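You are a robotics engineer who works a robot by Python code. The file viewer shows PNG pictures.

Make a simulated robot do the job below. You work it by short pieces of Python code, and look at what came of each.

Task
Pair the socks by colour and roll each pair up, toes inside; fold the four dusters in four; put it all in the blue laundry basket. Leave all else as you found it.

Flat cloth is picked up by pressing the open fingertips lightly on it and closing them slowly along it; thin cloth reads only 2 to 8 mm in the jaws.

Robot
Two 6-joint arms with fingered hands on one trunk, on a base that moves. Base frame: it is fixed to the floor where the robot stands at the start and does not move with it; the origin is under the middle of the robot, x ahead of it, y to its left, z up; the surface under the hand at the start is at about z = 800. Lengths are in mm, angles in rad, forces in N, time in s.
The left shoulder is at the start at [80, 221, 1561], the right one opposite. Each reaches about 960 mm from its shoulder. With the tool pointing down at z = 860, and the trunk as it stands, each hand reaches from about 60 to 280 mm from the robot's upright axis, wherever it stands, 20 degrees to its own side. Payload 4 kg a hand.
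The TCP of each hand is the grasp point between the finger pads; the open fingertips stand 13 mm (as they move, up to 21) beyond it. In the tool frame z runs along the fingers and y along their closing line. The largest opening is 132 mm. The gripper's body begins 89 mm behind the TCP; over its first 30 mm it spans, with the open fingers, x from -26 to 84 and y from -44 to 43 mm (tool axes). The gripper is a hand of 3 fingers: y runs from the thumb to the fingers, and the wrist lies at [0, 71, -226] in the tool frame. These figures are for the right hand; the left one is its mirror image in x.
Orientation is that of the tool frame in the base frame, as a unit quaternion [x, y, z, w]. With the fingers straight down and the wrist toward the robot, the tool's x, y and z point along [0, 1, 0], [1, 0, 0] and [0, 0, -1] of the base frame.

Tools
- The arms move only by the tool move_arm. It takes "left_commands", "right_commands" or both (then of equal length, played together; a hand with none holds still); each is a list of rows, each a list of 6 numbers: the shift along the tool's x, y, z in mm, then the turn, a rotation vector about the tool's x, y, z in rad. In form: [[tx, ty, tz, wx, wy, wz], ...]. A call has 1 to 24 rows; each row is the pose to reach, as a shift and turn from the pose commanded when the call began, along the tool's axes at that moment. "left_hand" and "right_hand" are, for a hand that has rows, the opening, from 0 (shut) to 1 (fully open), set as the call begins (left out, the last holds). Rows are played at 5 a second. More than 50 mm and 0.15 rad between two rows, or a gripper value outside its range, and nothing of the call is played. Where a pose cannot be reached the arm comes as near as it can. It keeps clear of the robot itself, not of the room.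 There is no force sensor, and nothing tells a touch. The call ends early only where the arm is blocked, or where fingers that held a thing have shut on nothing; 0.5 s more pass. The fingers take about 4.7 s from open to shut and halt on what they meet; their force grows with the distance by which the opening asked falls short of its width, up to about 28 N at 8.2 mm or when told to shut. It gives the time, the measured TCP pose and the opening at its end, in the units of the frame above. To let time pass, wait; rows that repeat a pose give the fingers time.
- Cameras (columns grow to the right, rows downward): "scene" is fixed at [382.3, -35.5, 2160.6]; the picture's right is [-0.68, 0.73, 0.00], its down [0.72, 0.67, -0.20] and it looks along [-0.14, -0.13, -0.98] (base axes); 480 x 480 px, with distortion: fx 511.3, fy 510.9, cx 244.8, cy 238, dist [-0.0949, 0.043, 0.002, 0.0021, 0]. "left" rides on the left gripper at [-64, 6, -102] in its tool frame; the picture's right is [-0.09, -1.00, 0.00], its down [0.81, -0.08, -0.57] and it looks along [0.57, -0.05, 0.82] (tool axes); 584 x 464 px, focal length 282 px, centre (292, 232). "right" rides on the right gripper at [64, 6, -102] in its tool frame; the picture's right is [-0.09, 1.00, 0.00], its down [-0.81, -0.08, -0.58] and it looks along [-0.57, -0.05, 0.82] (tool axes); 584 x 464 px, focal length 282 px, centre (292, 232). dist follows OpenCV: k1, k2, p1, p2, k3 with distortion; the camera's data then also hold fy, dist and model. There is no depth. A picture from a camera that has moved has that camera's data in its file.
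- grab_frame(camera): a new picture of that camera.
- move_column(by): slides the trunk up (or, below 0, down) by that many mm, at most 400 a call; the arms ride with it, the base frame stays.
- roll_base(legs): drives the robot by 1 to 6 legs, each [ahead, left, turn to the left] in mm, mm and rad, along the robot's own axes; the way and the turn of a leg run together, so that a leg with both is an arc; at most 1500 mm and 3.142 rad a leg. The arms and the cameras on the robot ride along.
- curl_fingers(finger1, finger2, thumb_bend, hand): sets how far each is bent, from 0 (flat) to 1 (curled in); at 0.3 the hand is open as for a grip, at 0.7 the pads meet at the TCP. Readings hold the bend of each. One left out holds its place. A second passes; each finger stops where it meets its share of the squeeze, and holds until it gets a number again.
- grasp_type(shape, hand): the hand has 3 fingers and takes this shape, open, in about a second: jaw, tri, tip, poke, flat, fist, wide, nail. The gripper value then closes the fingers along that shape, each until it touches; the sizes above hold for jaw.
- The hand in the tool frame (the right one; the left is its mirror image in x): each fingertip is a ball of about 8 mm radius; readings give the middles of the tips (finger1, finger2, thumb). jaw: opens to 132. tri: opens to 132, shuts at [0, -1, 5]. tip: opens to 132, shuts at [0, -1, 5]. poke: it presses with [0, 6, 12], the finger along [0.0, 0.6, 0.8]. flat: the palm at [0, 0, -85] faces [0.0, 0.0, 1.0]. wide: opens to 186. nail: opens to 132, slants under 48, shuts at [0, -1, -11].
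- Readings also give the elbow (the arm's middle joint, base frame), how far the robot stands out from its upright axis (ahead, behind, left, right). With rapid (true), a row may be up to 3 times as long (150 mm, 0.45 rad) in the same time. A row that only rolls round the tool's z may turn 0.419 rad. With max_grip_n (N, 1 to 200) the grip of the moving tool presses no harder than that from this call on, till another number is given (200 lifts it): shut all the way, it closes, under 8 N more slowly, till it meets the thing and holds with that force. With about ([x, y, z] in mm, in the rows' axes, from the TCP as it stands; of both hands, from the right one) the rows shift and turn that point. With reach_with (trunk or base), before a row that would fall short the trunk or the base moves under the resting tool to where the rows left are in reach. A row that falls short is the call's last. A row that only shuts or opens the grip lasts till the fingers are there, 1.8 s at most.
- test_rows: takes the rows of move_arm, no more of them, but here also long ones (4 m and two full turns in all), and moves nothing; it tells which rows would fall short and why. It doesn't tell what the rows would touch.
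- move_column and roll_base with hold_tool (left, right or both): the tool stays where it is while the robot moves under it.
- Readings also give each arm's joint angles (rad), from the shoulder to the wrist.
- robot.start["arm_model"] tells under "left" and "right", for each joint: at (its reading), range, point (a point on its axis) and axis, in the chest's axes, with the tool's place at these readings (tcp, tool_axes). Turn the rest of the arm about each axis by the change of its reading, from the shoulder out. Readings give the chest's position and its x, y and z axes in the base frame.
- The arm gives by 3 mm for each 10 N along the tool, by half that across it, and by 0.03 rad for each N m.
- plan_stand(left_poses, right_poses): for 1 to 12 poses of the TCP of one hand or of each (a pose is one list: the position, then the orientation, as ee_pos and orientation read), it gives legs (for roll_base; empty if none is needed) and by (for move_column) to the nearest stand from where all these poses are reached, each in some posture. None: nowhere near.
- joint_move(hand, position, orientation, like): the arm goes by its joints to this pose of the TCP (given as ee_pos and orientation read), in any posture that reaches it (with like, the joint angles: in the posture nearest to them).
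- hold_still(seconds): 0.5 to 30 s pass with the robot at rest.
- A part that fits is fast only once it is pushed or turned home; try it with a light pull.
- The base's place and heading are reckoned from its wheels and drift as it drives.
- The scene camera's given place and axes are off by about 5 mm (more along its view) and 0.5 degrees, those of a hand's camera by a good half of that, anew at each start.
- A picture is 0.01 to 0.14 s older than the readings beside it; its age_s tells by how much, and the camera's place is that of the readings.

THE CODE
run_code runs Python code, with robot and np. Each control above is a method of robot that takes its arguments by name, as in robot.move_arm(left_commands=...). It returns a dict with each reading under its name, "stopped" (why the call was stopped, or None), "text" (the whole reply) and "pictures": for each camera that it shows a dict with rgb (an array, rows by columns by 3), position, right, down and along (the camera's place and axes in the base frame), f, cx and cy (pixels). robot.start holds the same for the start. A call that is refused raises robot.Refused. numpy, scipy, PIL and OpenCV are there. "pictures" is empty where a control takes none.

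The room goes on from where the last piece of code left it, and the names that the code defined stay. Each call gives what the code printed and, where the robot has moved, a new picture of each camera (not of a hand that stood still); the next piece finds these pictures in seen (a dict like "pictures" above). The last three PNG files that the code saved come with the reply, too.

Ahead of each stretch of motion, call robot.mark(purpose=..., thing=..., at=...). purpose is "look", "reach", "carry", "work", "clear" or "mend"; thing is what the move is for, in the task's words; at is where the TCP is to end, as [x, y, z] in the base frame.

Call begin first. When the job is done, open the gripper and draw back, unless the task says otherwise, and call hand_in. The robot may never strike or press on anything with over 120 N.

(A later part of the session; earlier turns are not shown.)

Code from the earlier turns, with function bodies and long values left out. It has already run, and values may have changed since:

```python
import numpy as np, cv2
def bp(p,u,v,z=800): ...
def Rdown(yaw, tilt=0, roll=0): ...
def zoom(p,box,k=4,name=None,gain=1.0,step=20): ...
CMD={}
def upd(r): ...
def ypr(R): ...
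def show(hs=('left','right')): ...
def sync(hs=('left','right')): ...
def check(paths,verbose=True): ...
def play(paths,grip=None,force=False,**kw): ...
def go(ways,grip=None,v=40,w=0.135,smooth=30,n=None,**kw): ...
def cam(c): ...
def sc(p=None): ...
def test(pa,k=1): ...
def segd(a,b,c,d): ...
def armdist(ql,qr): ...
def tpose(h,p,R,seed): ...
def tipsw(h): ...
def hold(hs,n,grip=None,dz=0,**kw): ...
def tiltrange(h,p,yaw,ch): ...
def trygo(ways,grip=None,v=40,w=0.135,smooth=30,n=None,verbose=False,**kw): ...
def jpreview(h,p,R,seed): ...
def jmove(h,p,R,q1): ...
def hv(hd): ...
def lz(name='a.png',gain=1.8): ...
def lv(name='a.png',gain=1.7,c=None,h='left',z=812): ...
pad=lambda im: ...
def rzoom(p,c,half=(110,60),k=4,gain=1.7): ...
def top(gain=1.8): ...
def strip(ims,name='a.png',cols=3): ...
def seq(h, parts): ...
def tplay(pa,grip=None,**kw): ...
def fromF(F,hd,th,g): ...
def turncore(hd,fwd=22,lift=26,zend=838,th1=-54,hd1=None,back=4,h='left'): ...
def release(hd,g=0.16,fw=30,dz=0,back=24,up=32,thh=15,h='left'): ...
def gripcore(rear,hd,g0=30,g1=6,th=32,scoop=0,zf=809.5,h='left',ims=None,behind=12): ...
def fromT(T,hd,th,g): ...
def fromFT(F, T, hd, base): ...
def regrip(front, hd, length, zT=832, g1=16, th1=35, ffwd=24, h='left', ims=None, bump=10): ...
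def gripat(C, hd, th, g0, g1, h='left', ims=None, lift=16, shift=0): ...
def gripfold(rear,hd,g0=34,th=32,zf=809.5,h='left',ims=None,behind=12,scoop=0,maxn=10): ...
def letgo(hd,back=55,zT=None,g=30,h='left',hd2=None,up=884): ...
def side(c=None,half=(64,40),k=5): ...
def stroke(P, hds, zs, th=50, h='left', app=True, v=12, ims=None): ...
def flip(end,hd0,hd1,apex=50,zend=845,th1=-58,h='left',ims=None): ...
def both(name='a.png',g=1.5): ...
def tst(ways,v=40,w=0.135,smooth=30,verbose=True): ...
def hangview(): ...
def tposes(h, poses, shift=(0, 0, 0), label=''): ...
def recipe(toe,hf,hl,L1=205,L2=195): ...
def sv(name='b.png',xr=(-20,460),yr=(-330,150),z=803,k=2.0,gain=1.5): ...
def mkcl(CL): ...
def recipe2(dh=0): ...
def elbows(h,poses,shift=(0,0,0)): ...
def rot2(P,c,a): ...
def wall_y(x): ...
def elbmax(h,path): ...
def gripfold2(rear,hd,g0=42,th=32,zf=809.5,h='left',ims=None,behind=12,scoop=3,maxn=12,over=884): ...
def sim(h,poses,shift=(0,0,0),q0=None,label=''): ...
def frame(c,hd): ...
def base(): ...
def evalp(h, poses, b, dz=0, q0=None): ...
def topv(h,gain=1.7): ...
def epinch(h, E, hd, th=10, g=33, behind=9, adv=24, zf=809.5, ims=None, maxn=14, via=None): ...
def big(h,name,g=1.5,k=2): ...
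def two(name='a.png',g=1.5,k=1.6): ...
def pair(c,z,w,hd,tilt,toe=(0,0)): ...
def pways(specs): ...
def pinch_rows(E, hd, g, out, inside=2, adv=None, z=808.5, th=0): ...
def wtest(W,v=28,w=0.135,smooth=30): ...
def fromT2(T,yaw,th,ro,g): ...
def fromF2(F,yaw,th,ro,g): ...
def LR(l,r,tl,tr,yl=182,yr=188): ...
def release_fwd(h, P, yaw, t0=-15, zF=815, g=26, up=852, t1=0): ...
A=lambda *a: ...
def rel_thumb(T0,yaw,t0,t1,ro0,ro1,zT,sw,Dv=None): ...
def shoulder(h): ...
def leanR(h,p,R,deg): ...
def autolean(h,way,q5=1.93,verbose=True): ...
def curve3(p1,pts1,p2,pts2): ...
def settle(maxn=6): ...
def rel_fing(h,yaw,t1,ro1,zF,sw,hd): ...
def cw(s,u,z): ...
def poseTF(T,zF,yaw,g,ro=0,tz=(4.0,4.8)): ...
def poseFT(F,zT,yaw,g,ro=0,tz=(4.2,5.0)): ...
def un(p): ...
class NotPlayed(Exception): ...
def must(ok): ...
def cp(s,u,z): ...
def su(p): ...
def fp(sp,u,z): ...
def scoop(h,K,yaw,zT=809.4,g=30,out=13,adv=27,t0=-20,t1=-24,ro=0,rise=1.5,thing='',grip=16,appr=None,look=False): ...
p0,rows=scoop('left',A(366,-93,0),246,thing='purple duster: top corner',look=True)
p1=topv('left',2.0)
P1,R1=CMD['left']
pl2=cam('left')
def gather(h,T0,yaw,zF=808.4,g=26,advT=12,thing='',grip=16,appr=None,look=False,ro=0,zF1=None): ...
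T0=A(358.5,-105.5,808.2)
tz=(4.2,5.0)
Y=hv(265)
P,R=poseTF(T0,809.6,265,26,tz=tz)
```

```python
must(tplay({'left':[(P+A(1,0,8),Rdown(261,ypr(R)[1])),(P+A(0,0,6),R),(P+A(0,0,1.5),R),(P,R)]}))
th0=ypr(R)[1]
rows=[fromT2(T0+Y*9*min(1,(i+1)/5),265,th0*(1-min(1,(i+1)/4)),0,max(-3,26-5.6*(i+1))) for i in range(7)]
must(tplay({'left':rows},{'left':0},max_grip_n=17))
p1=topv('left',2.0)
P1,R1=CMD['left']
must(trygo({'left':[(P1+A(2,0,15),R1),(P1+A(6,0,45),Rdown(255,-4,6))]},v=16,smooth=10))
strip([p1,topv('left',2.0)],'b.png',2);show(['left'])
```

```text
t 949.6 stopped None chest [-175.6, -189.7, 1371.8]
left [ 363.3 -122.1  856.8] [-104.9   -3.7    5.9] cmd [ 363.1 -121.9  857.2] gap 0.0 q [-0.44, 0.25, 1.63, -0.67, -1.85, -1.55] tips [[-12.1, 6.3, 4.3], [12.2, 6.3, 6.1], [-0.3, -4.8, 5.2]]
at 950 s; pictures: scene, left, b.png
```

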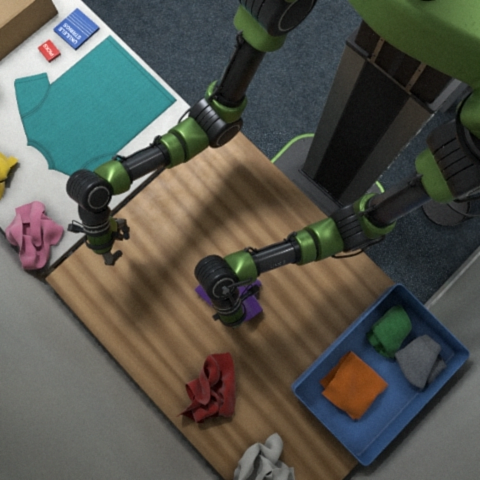

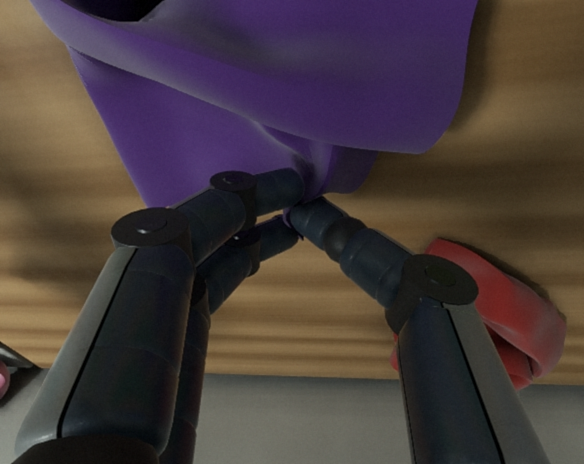

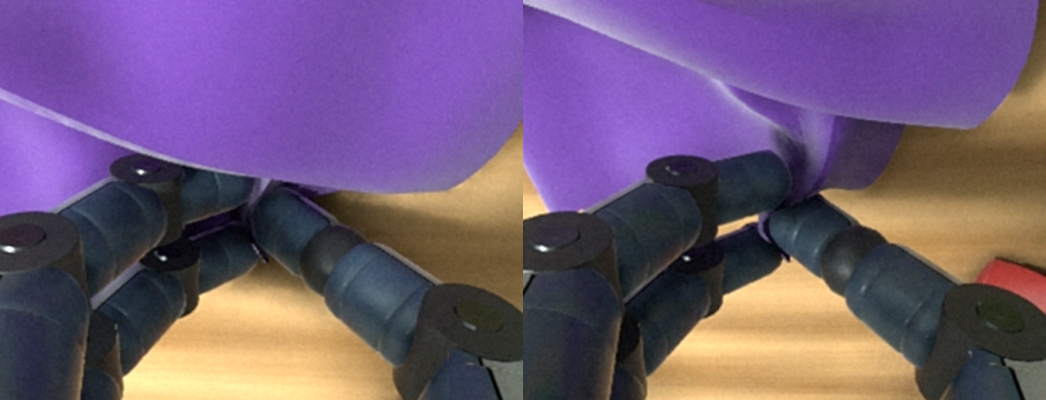

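```python
robot.mark(purpose='work',thing='purple duster: lift by one corner to open it',at=[372,-150,1130])
upd(robot.move_column(by=40));sync()
way=autolean('left',[(A(368,-135,980),Rdown(232,8,8)),(A(372,-150,1125),Rdown(200,26,2))])
W={'left':way,'right':[(A(420,-400,950),Rdown(212,0,-34))]}
must(wtest(W,v=30))
must(trygo(W,{'right':0.3},v=30,smooth=30))
settle()
pr=cam('right')
strip([np.ascontiguousarray(zoom(pr,(130,130,450,464),3,gain=2.0,step=0)[::-1,::-1]),zoom(cam('left'),(130,0,450,334),3,gain=1.8,step=0)],'g.png',2)
```

```text
left leans [0, 0] [[-128.0, 8.0, 8.0], [-160.0, 26.0, 2.0]]
left n 10 err 0.0@8 margin 0.17 dq 0.12 step 27 0.122 zmin 910 wrist xmax 319 ymax -176 zmin 1136 qend [-0.63, 0.28, 2.16, -0.84, -1.54, -2.55]
right n 10 err 0.2@0 margin 0.33 dq 0.04 step 2 0.054 zmin 950 wrist xmax 427 ymax -486 zmin 1137 qend [0.25, 0.47, 1.34, 0.87, -1.59, 2.67]
    ['every row is in reach'] (368, array([  19.,  -26., 1058.]))
settle 5 1416
at 958 s; pictures: scene, right, left, g.png
```

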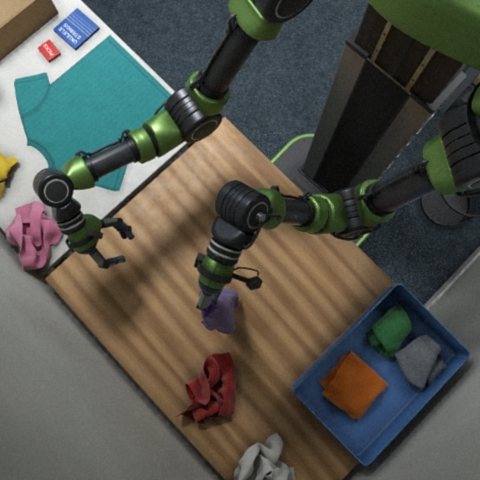

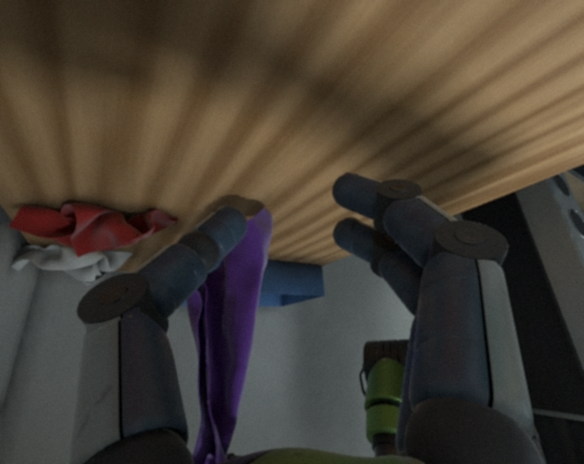

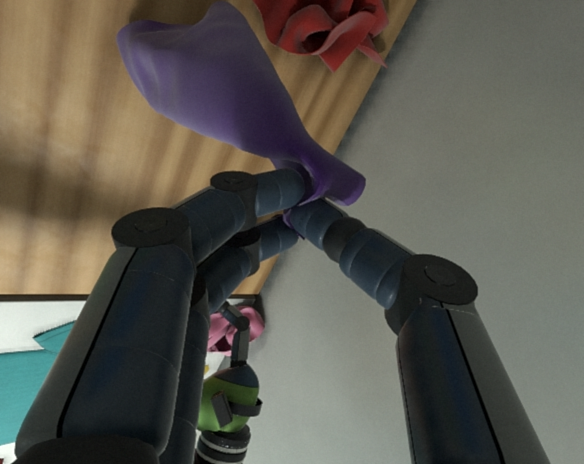

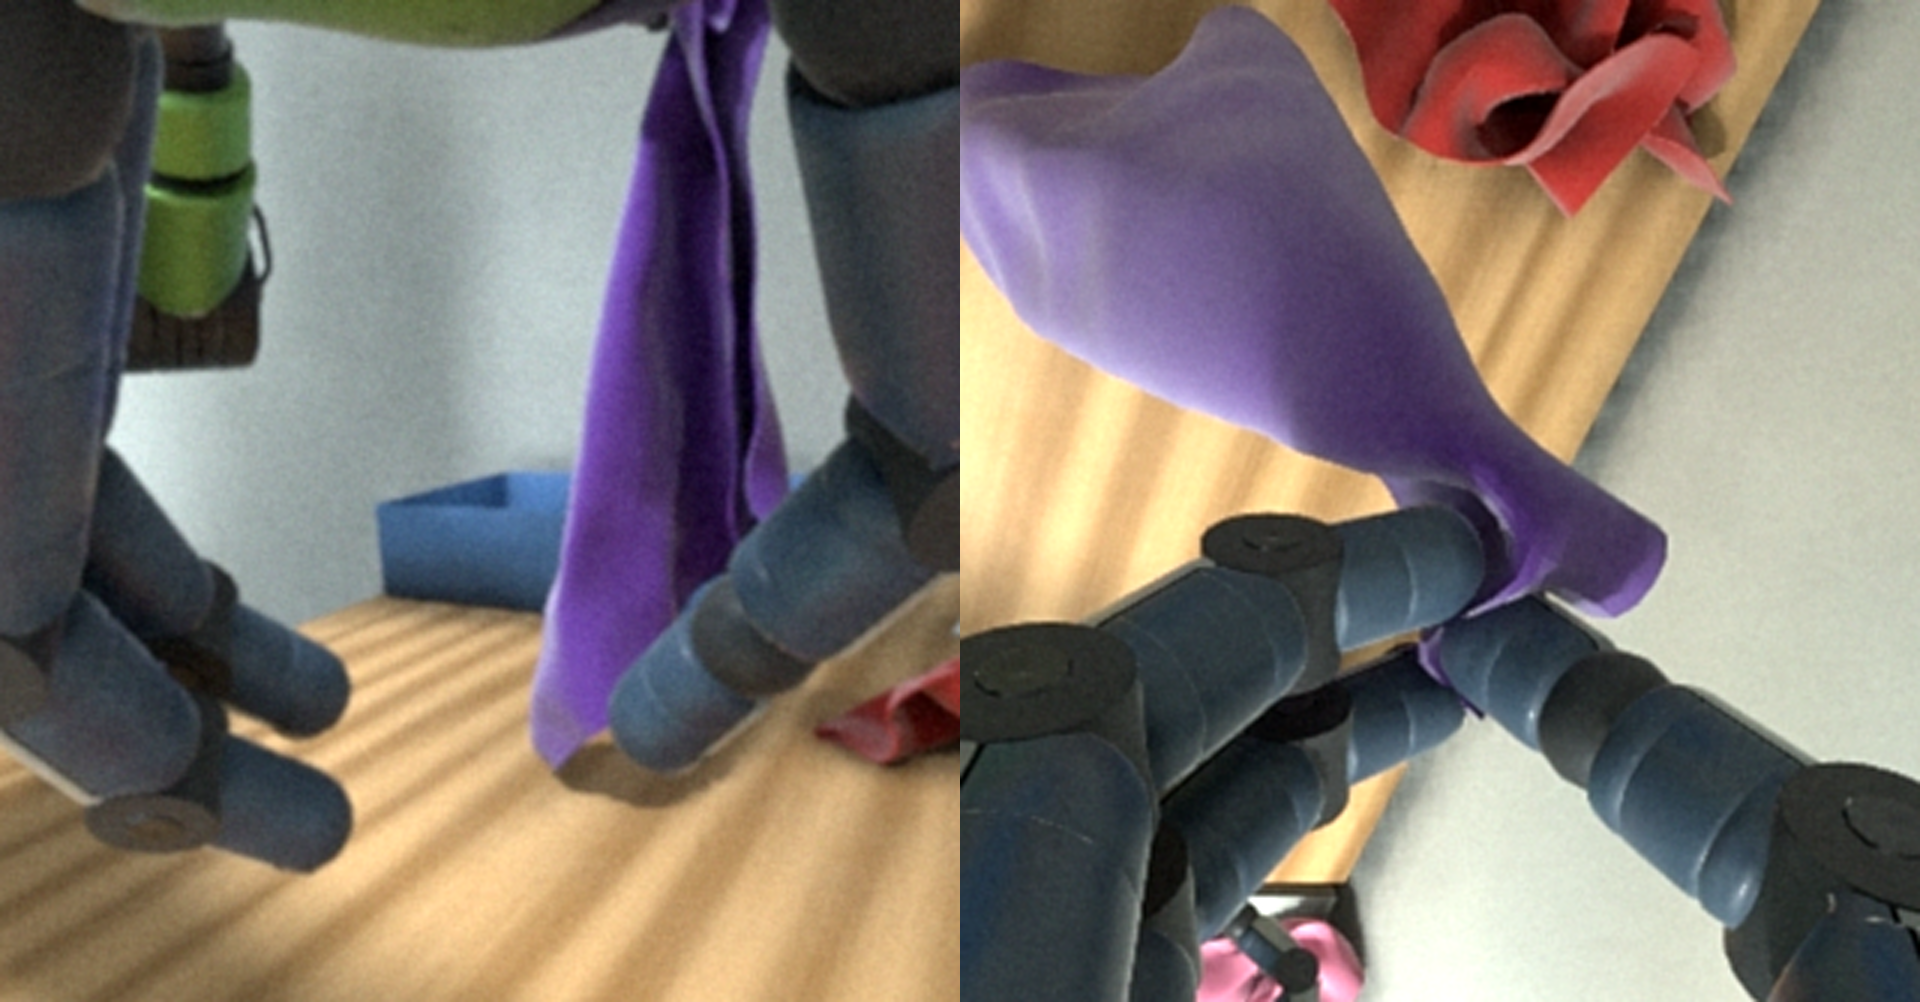

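```python
way=autolean('left',[(A(366,-205,1105),Rdown(200,24,2)),(A(345,-140,1050),Rdown(206,18,4)),(A(315,-40,960),Rdown(214,4,8)),(A(292,48,880),Rdown(222,-8,12))])
W={'left':way,'right':[(A(400,-330,935),Rdown(212,0,-18))]}
must(wtest(W,v=28))
robot.mark(purpose='work',thing='purple duster: lay it over to reach the next corner',at=[292,48,880])
must(trygo(W,v=28,smooth=30))
big('right','a.png',g=1.9);sv('b.png',xr=(160,500),yr=(-320,100),z=803,k=2.4)
```

```text
left leans [0, 0, 0, 0] [[-160.0, 24.0, 2.0], [-154.0, 18.0, 4.0], [-146.0, 4.0, 8.0], [-138.0, -8.0, 12.0]]
left n 16 err 0.3@15 margin 0.41 dq 0.08 step 26 0.057 zmin 880 wrist xmax 231 ymax 56 zmin 1108 qend [0.08, -0.12, 2.01, -0.21, -1.35, -2.4]
right n 16 err 0.1@14 margin 0.26 dq 0.03 step 5 0.019 zmin 935 wrist xmax 425 ymax -427 zmin 1138 qend [0.03, 0.29, 1.64, 0.59, -1.46, 2.74]
    ['every row is in reach'] (290, array([-104.,   32., 1034.]))
at 963 s; pictures: scene, right, left, a.png, b.png
```

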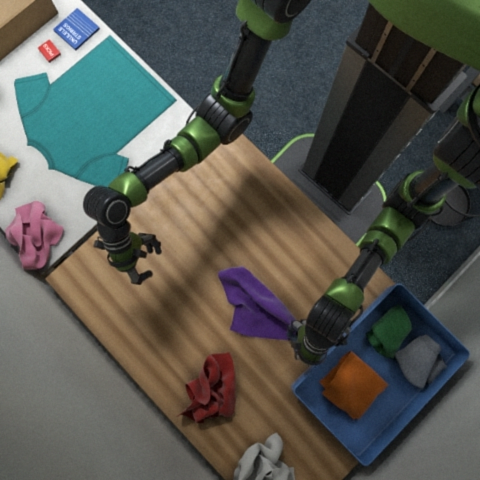

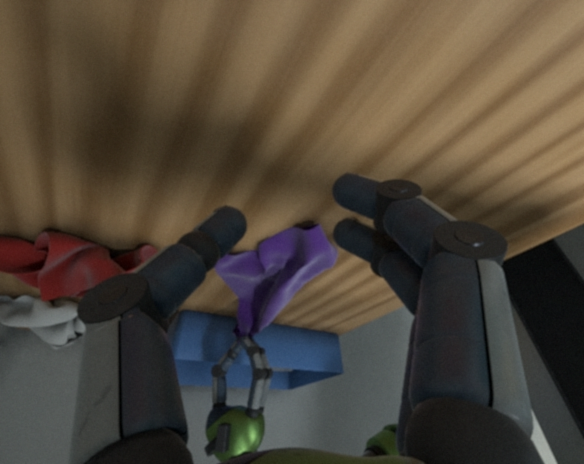

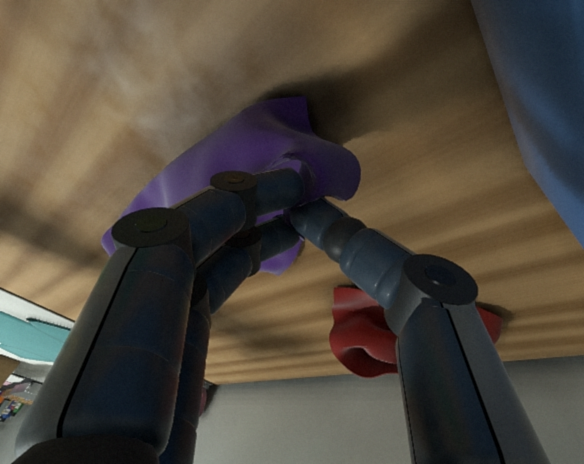

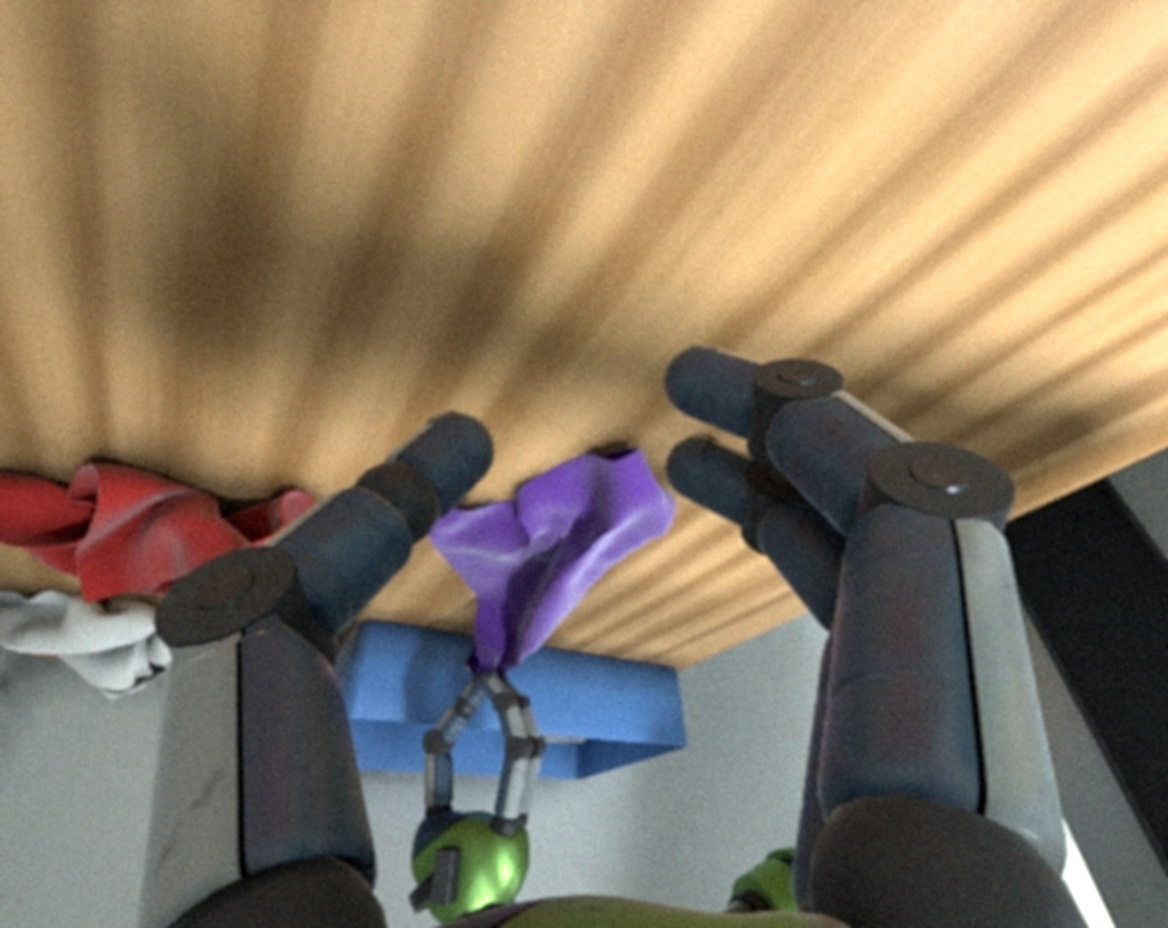

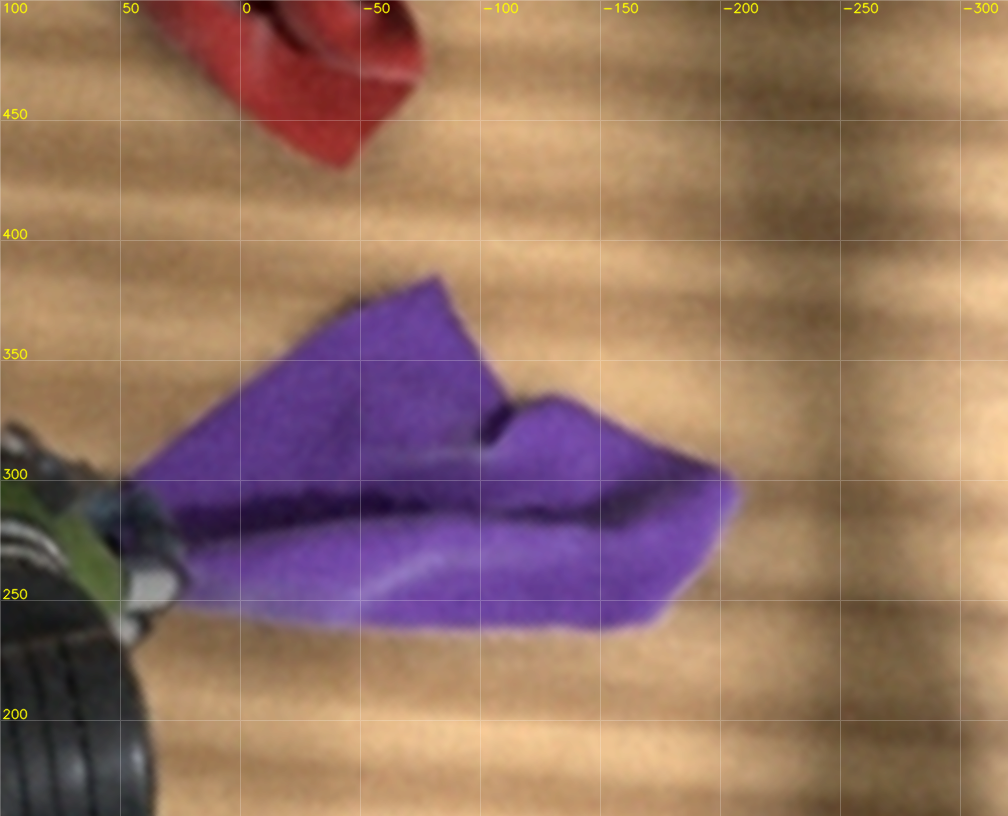

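```python
P,R=fromT2(A(388,-66,835),232,-12,0,26)
W={'right':[(A(395,-200,900),Rdown(222,-4,-8)),(P+A(4,-14,22),R),(P,R)]}
must(wtest(W,v=30))
robot.mark(purpose='reach',thing='purple duster: neighbouring corner',at=P.tolist())
must(trygo(W,{'right':26/132},v=30,smooth=24))
print(np.round(tipsw('right')))
lv('g.png',h='right',z=804,gain=2.0)
```

```text
right n 10 err 0.0@8 margin 0.21 dq 0.11 step 30 0.075 zmin 843 wrist xmax 377 ymax -100 zmin 1079 qend [-0.59, 0.5, 1.12, 0.16, -1.16, 2.79]
    ['every row is in reach'] 
[[ 371. -105.  844.]
 [ 352.  -91.  843.]
 [ 388.  -65.  836.]]
at 967 s; pictures: scene, right, g.png
```

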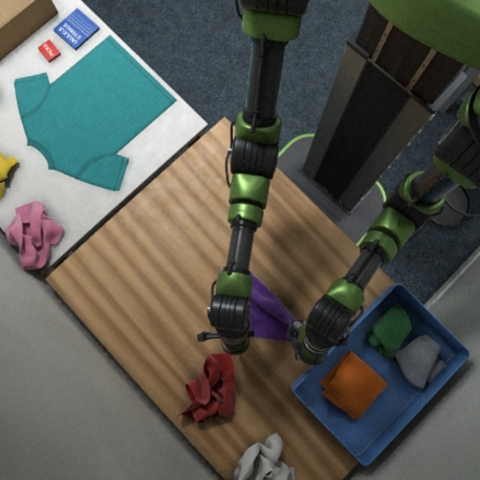

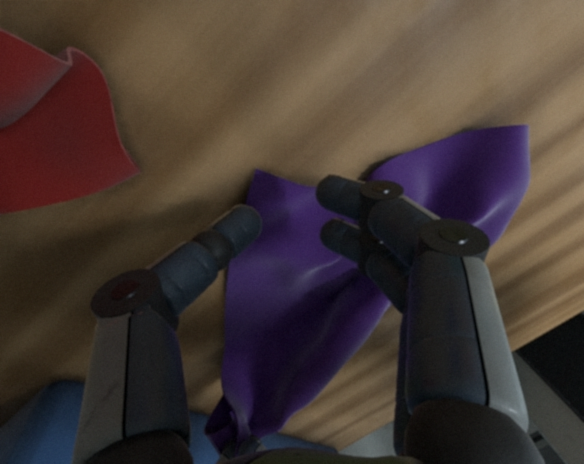

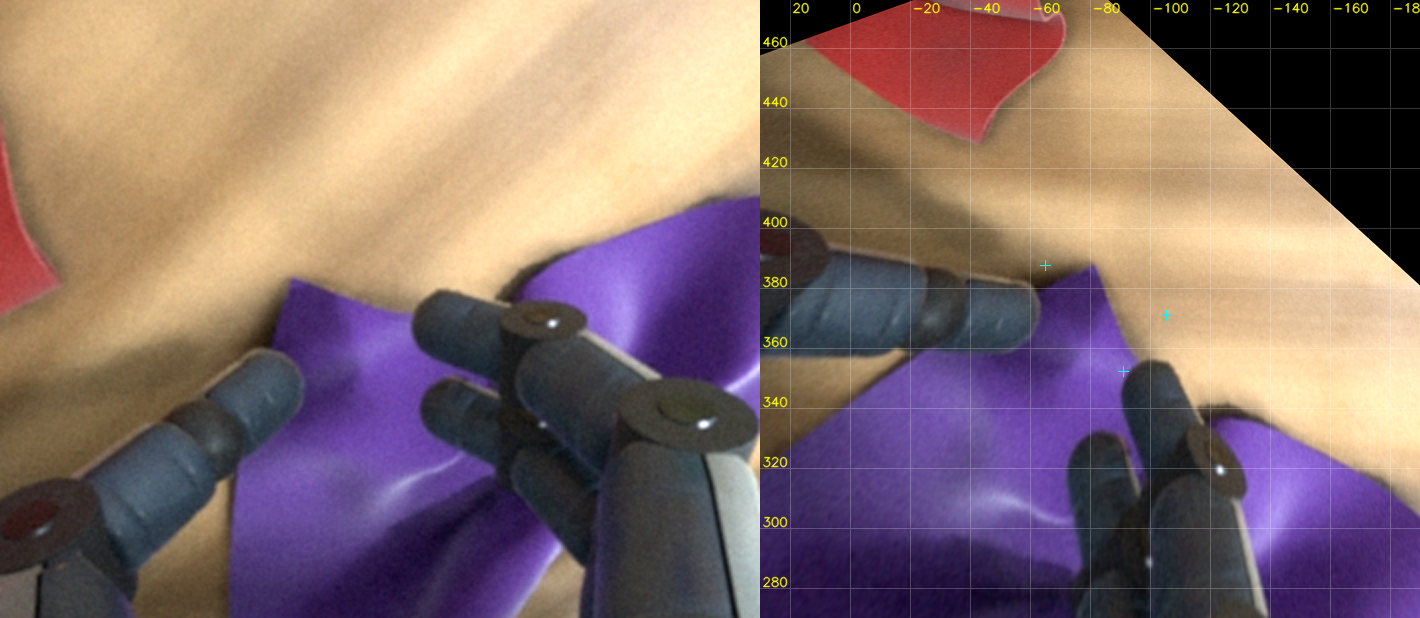

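```python
def gather2(h,T0,yaw,zF=808.4,g=26,advT=12,thing='',grip=17,pre=8,ro=0):
    Y=hv(yaw);tz=(4.2,5.0)
    P,R=poseTF(T0,zF,yaw,g,ro,tz=tz)
    robot.mark(purpose='reach',thing=thing,at=P.tolist())
    rows=seq(h,[('way',[(P+A(0,0,pre+8),R),(P+A(0,0,pre),R)],dict(v=14,smooth=8)),('rows',[(P+A(0,0,2),R),(P,R)])])
    must(tplay({h:rows},{h:g/132}))
    p0=topv(h,2.0)
    n=int(np.ceil(g/5.6));th0=ypr(R)[1]
    rows=[fromT2(np.array(T0)+Y*advT*min(1,(i+1)/n),yaw,th0*(1-min(1,(i+1)/n)),ro,max(-3,g-5.6*(i+1))) for i in range(n+2)]
    robot.mark(purpose='work',thing=thing,at=rows[-1][0].tolist())
    must(tplay({h:rows},{h:0},max_grip_n=grip))
    return p0,topv(h,2.0)
p0,p1=gather2('right',A(374.2,-67.5,808.3),223,advT=13,thing='purple duster: neighbouring corner')
P1,R1=CMD['right']
must(trygo({'right':[(P1+A(0,-2,15),R1),(P1+A(0,-14,48),Rdown(222,0,-4))]},v=16,smooth=10))
strip([p0,p1,topv('right',2.0)],'b.png',3);show()
```

```text
t 972.1 stopped None chest [-176.6, -187.9, 1411.1]
left [292.1  49.  879.8] [-138.1   -8.2   12.1] cmd [292.  48. 880.] gap 0.0 q [0.09, -0.12, 2.02, -0.2, -1.35, -2.41] tips [[-12.1, 6.3, 4.3], [12.2, 6.3, 6.1], [-0.3, -4.8, 5.2]]
right [358.2 -95.  860.6] [-138.     0.3   -3.9] cmd [359.2 -95.5 860.3] gap 0.0 q [-0.56, 0.29, 1.46, 0.19, -1.07, 2.95] tips [[11.7, 4.6, 5.2], [-11.9, 6.1, 5.4], [0.1, -4.9, 4.6]]
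at 972 s; pictures: scene, right, b.png
```

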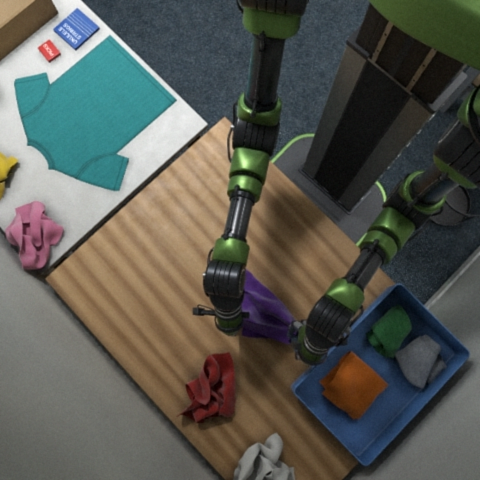

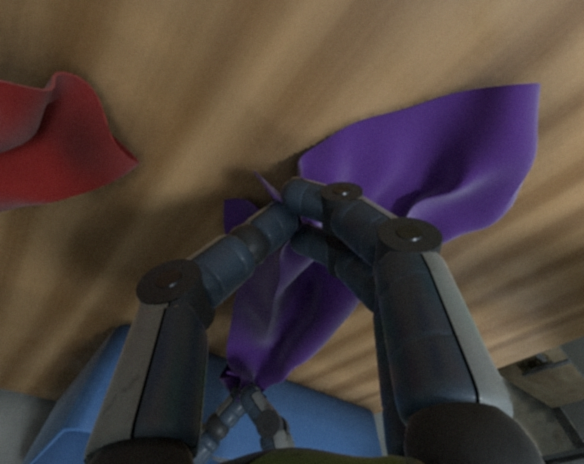

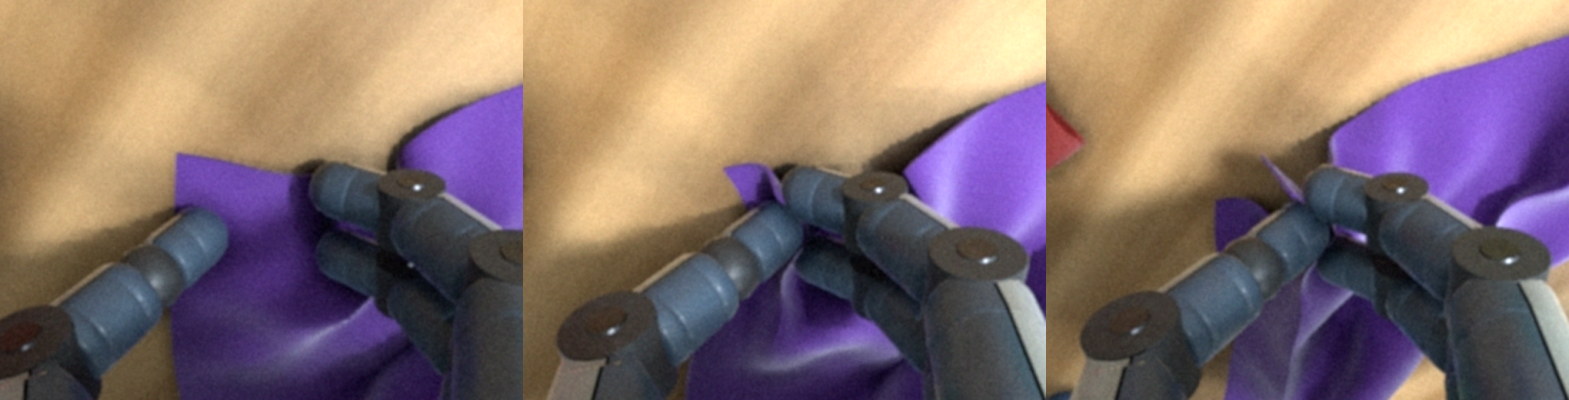

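```python
W={'left':[(A(325,10,872),Rdown(218,-10,8)),(A(362,-72,826),Rdown(208,-14,2))],'right':[(A(380,-138,870),Rdown(218,0,-4)),(A(392,-222,852),Rdown(210,-4,-4))]}
must(wtest(W,v=24))
robot.mark(purpose='work',thing='purple duster: set the left end of the edge down',at=[362,-72,826])
must(trygo(W,v=22,smooth=20))
p0,R0=CMD['left'];pr0,Rr0=CMD['right']
robot.mark(purpose='clear',thing='purple duster: let the left end go',at=(p0+A(0,12,50)).tolist())
pa={'left':[(p0+A(0,dy,dz),R0) for dy,dz in [(0,-2),(0,-3),(0,-2),(1,3),(3,14),(7,30),(12,48)]]}
must(tplay(pa,{'left':32/132}))
two('a.png',g=1.9);sv('b.png',xr=(160,500),yr=(-380,40),z=803,k=2.4)
```

```text
left n 8 err 0.2@7 margin 0.59 dq 0.08 step 21 0.050 zmin 826 wrist xmax 346 ymax 46 zmin 1062 qend [-0.23, 0.2, 1.51, -0.28, -1.35, -2.39]
right n 8 err 0.2@0 margin 0.06 dq 0.03 step 19 0.035 zmin 852 wrist xmax 352 ymax -164 zmin 1081 qend [-0.31, 0.26, 1.49, 0.2, -1.14, 2.93]
    ['every row is in reach'] (300, array([ -92.,   34., 1034.]))
at 977 s; pictures: scene, right, left, a.png, b.png
```

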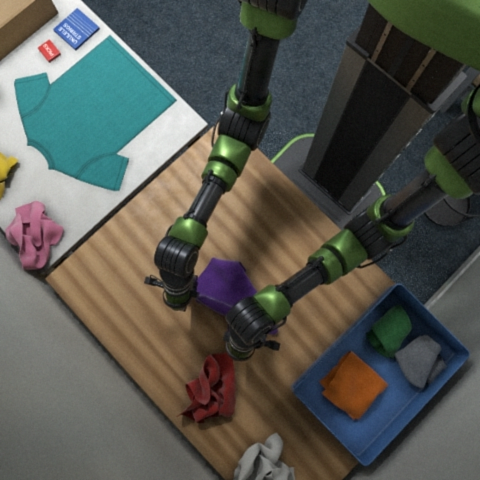

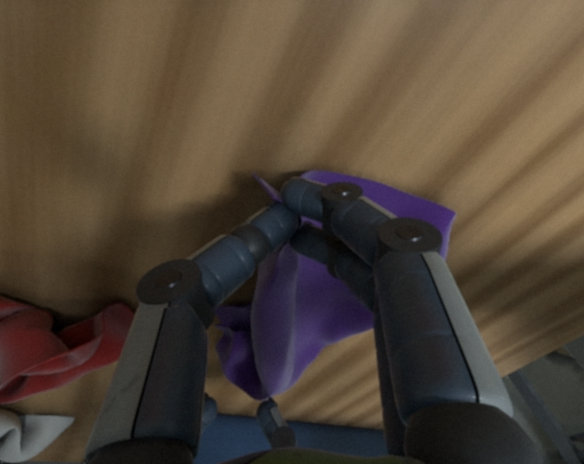

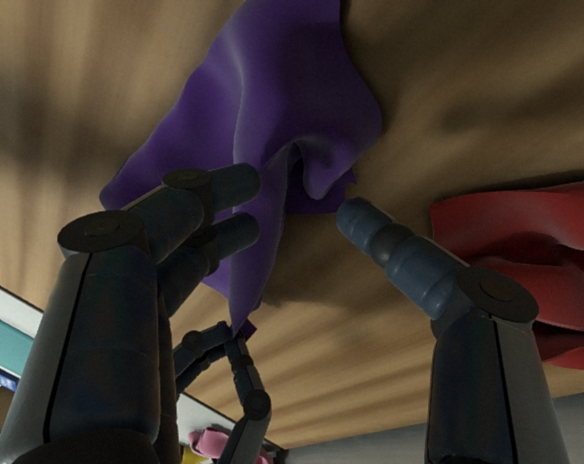

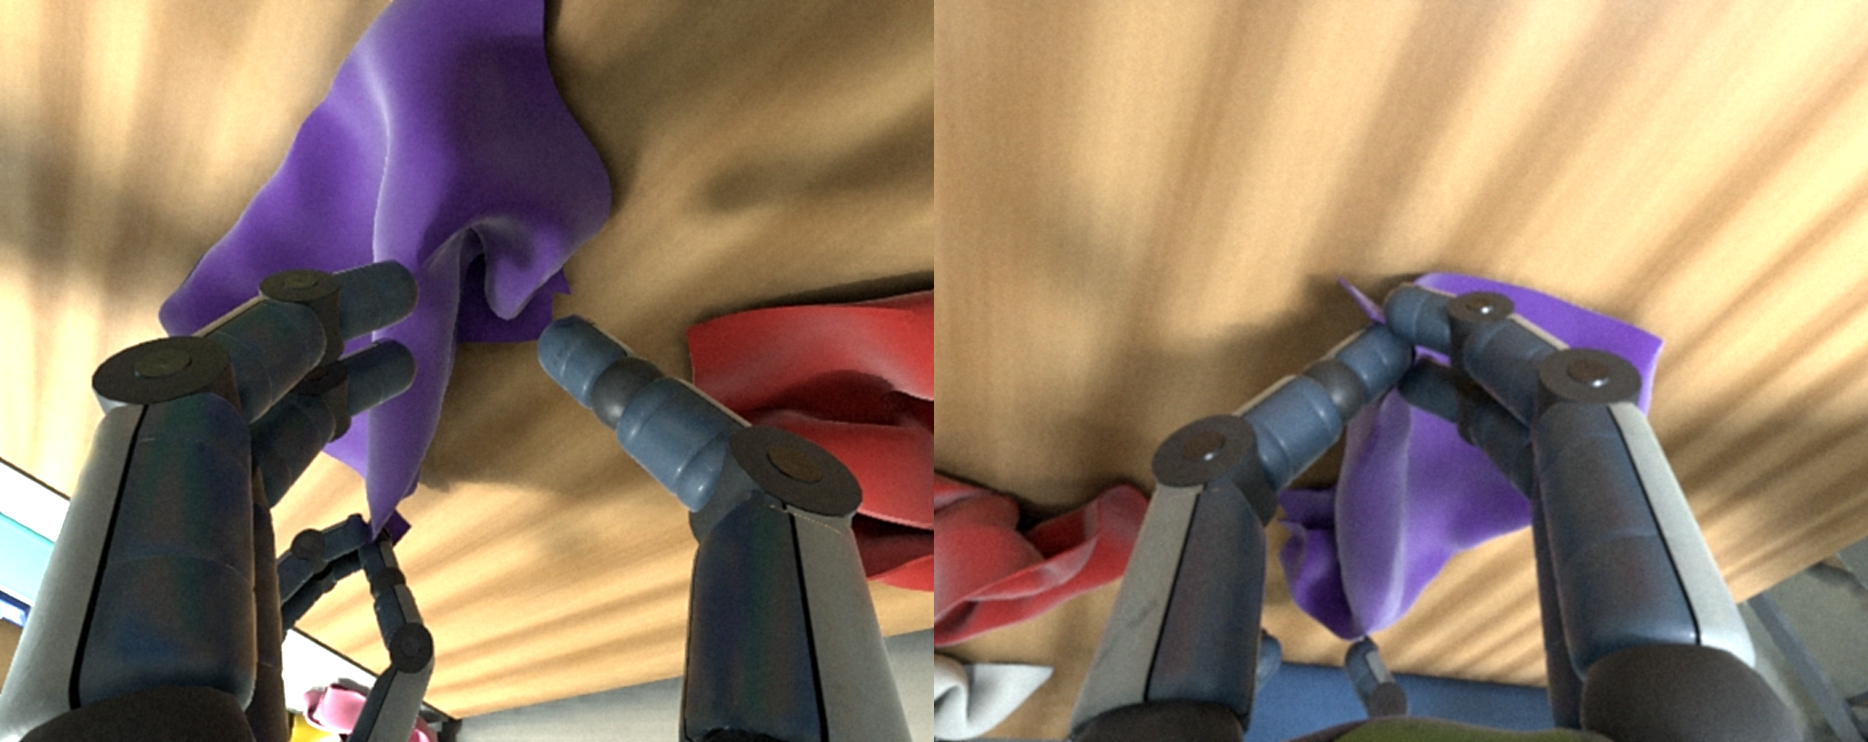

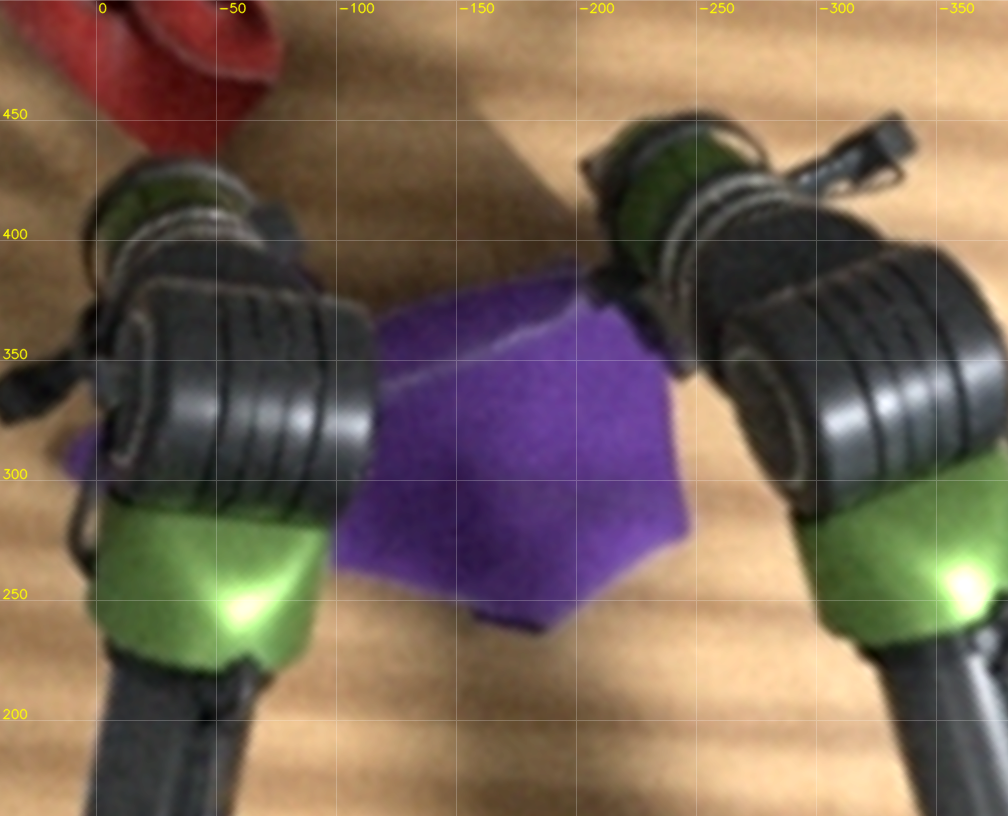

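```python
pl=cam('left');pr=cam('right')
strip([zoom(pl,(250,90,400,240),6,gain=2.8,step=10),zoom(pr,(200,280,320,410),7,gain=2.8,step=10)],'g.png',2)
for z in (803,815,830): print(z,[np.round(bp(pl,u,v,z)).tolist() for u,v in [(356,183),(342,213),(318,198),(298,143),(380,125)]])
```

```text
803 [[389.0, -58.0, 803.0], [397.0, -82.0, 803.0], [377.0, -83.0, 803.0], [345.0, -60.0, 803.0], [376.0, -23.0, 803.0]]
815 [[386.0, -54.0, 815.0], [393.0, -75.0, 815.0], [375.0, -77.0, 815.0], [345.0, -56.0, 815.0], [374.0, -21.0, 815.0]]
830 [[382.0, -48.0, 830.0], [389.0, -67.0, 830.0], [372.0, -69.0, 830.0], [345.0, -49.0, 830.0], [371.0, -18.0, 830.0]]
at 977 s; pictures: g.png
```

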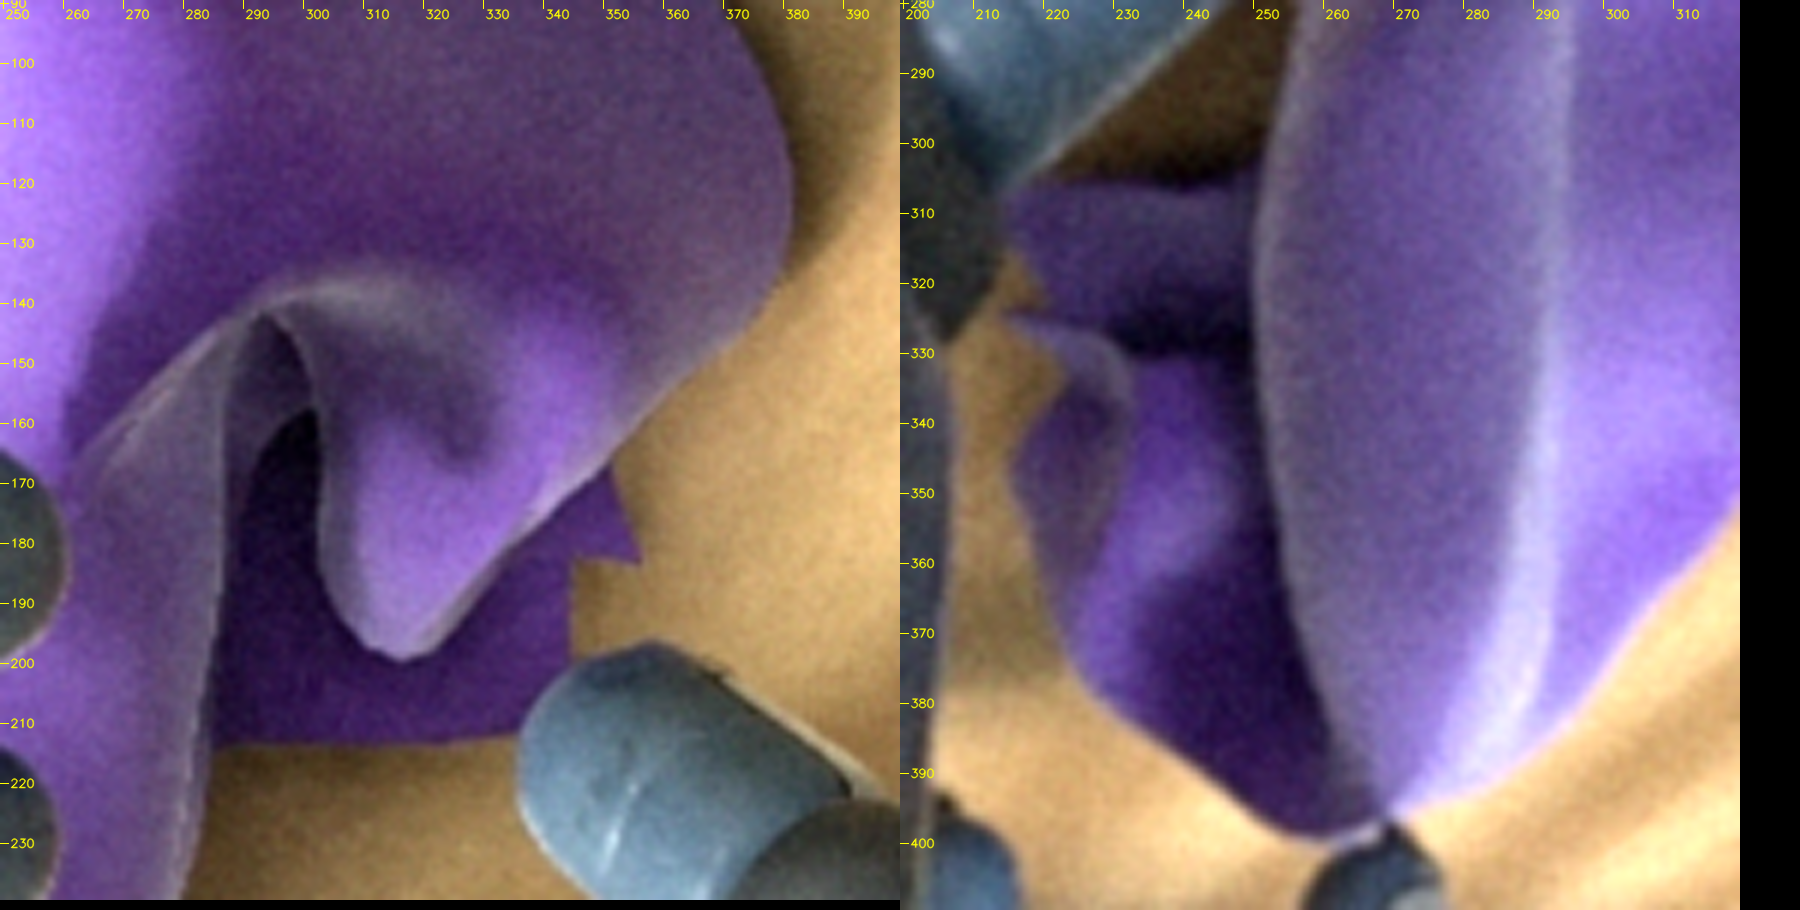

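```python
way=autolean('right',[(A(388,-190,960),Rdown(210,8,-2)),(A(385,-140,1120),Rdown(208,26,-2))])
W={'right':way,'left':[(A(345,20,920),Rdown(205,0,18))]}
must(wtest(W,v=30))
robot.mark(purpose='work',thing='purple duster: lift by the right corner to open it',at=[385,-140,1120])
must(trygo(W,{'left':26/132},v=30,smooth=30))
pl=cam('left')
strip([np.ascontiguousarray(zoom(pl,(130,130,450,464),3,gain=2.0,step=0)[::-1,::-1]),zoom(cam('right'),(130,0,450,334),3,gain=2.0,step=0)],'g.png',2)
```

```text
right leans [4, 40] [[-149.9, 12.0, -1.6], [-153.0, 66.0, -3.3]]
right n 12 err 3.4@7 margin 0.00 dq 0.16 step 29 0.131 zmin 869 wrist xmax 342 ymax -254 zmin 1096 qend [-0.49, -0.11, 2.13, 0.17, -0.17, 3.0]
left n 12 err 0.1@11 margin 0.36 dq 0.04 step 8 0.033 zmin 876 wrist xmax 341 ymax 53 zmin 1112 qend [0.06, -0.04, 2.02, -0.02, -1.22, -2.65]
    ['every row is in reach'] (293, array([ -77.,   35., 1035.]))
right n 12 err 3.4@7 margin 0.00 dq 0.16 step 29 0.131 zmin 869 wrist xmax 342 ymax -254 zmin 1096 qend [-0.49, -0.11, 2.13, 0.17, -0.17, 3.0]
right n 12 err 3.4@7 margin 0.00 dq 0.16 step 29 0.131 zmin 869 wrist xmax 342 ymax -254 zmin 1096 qend [-0.49, -0.11, 2.13, 0.17, -0.17, 3.0]
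at 981 s; pictures: scene, right, left, g.png
```

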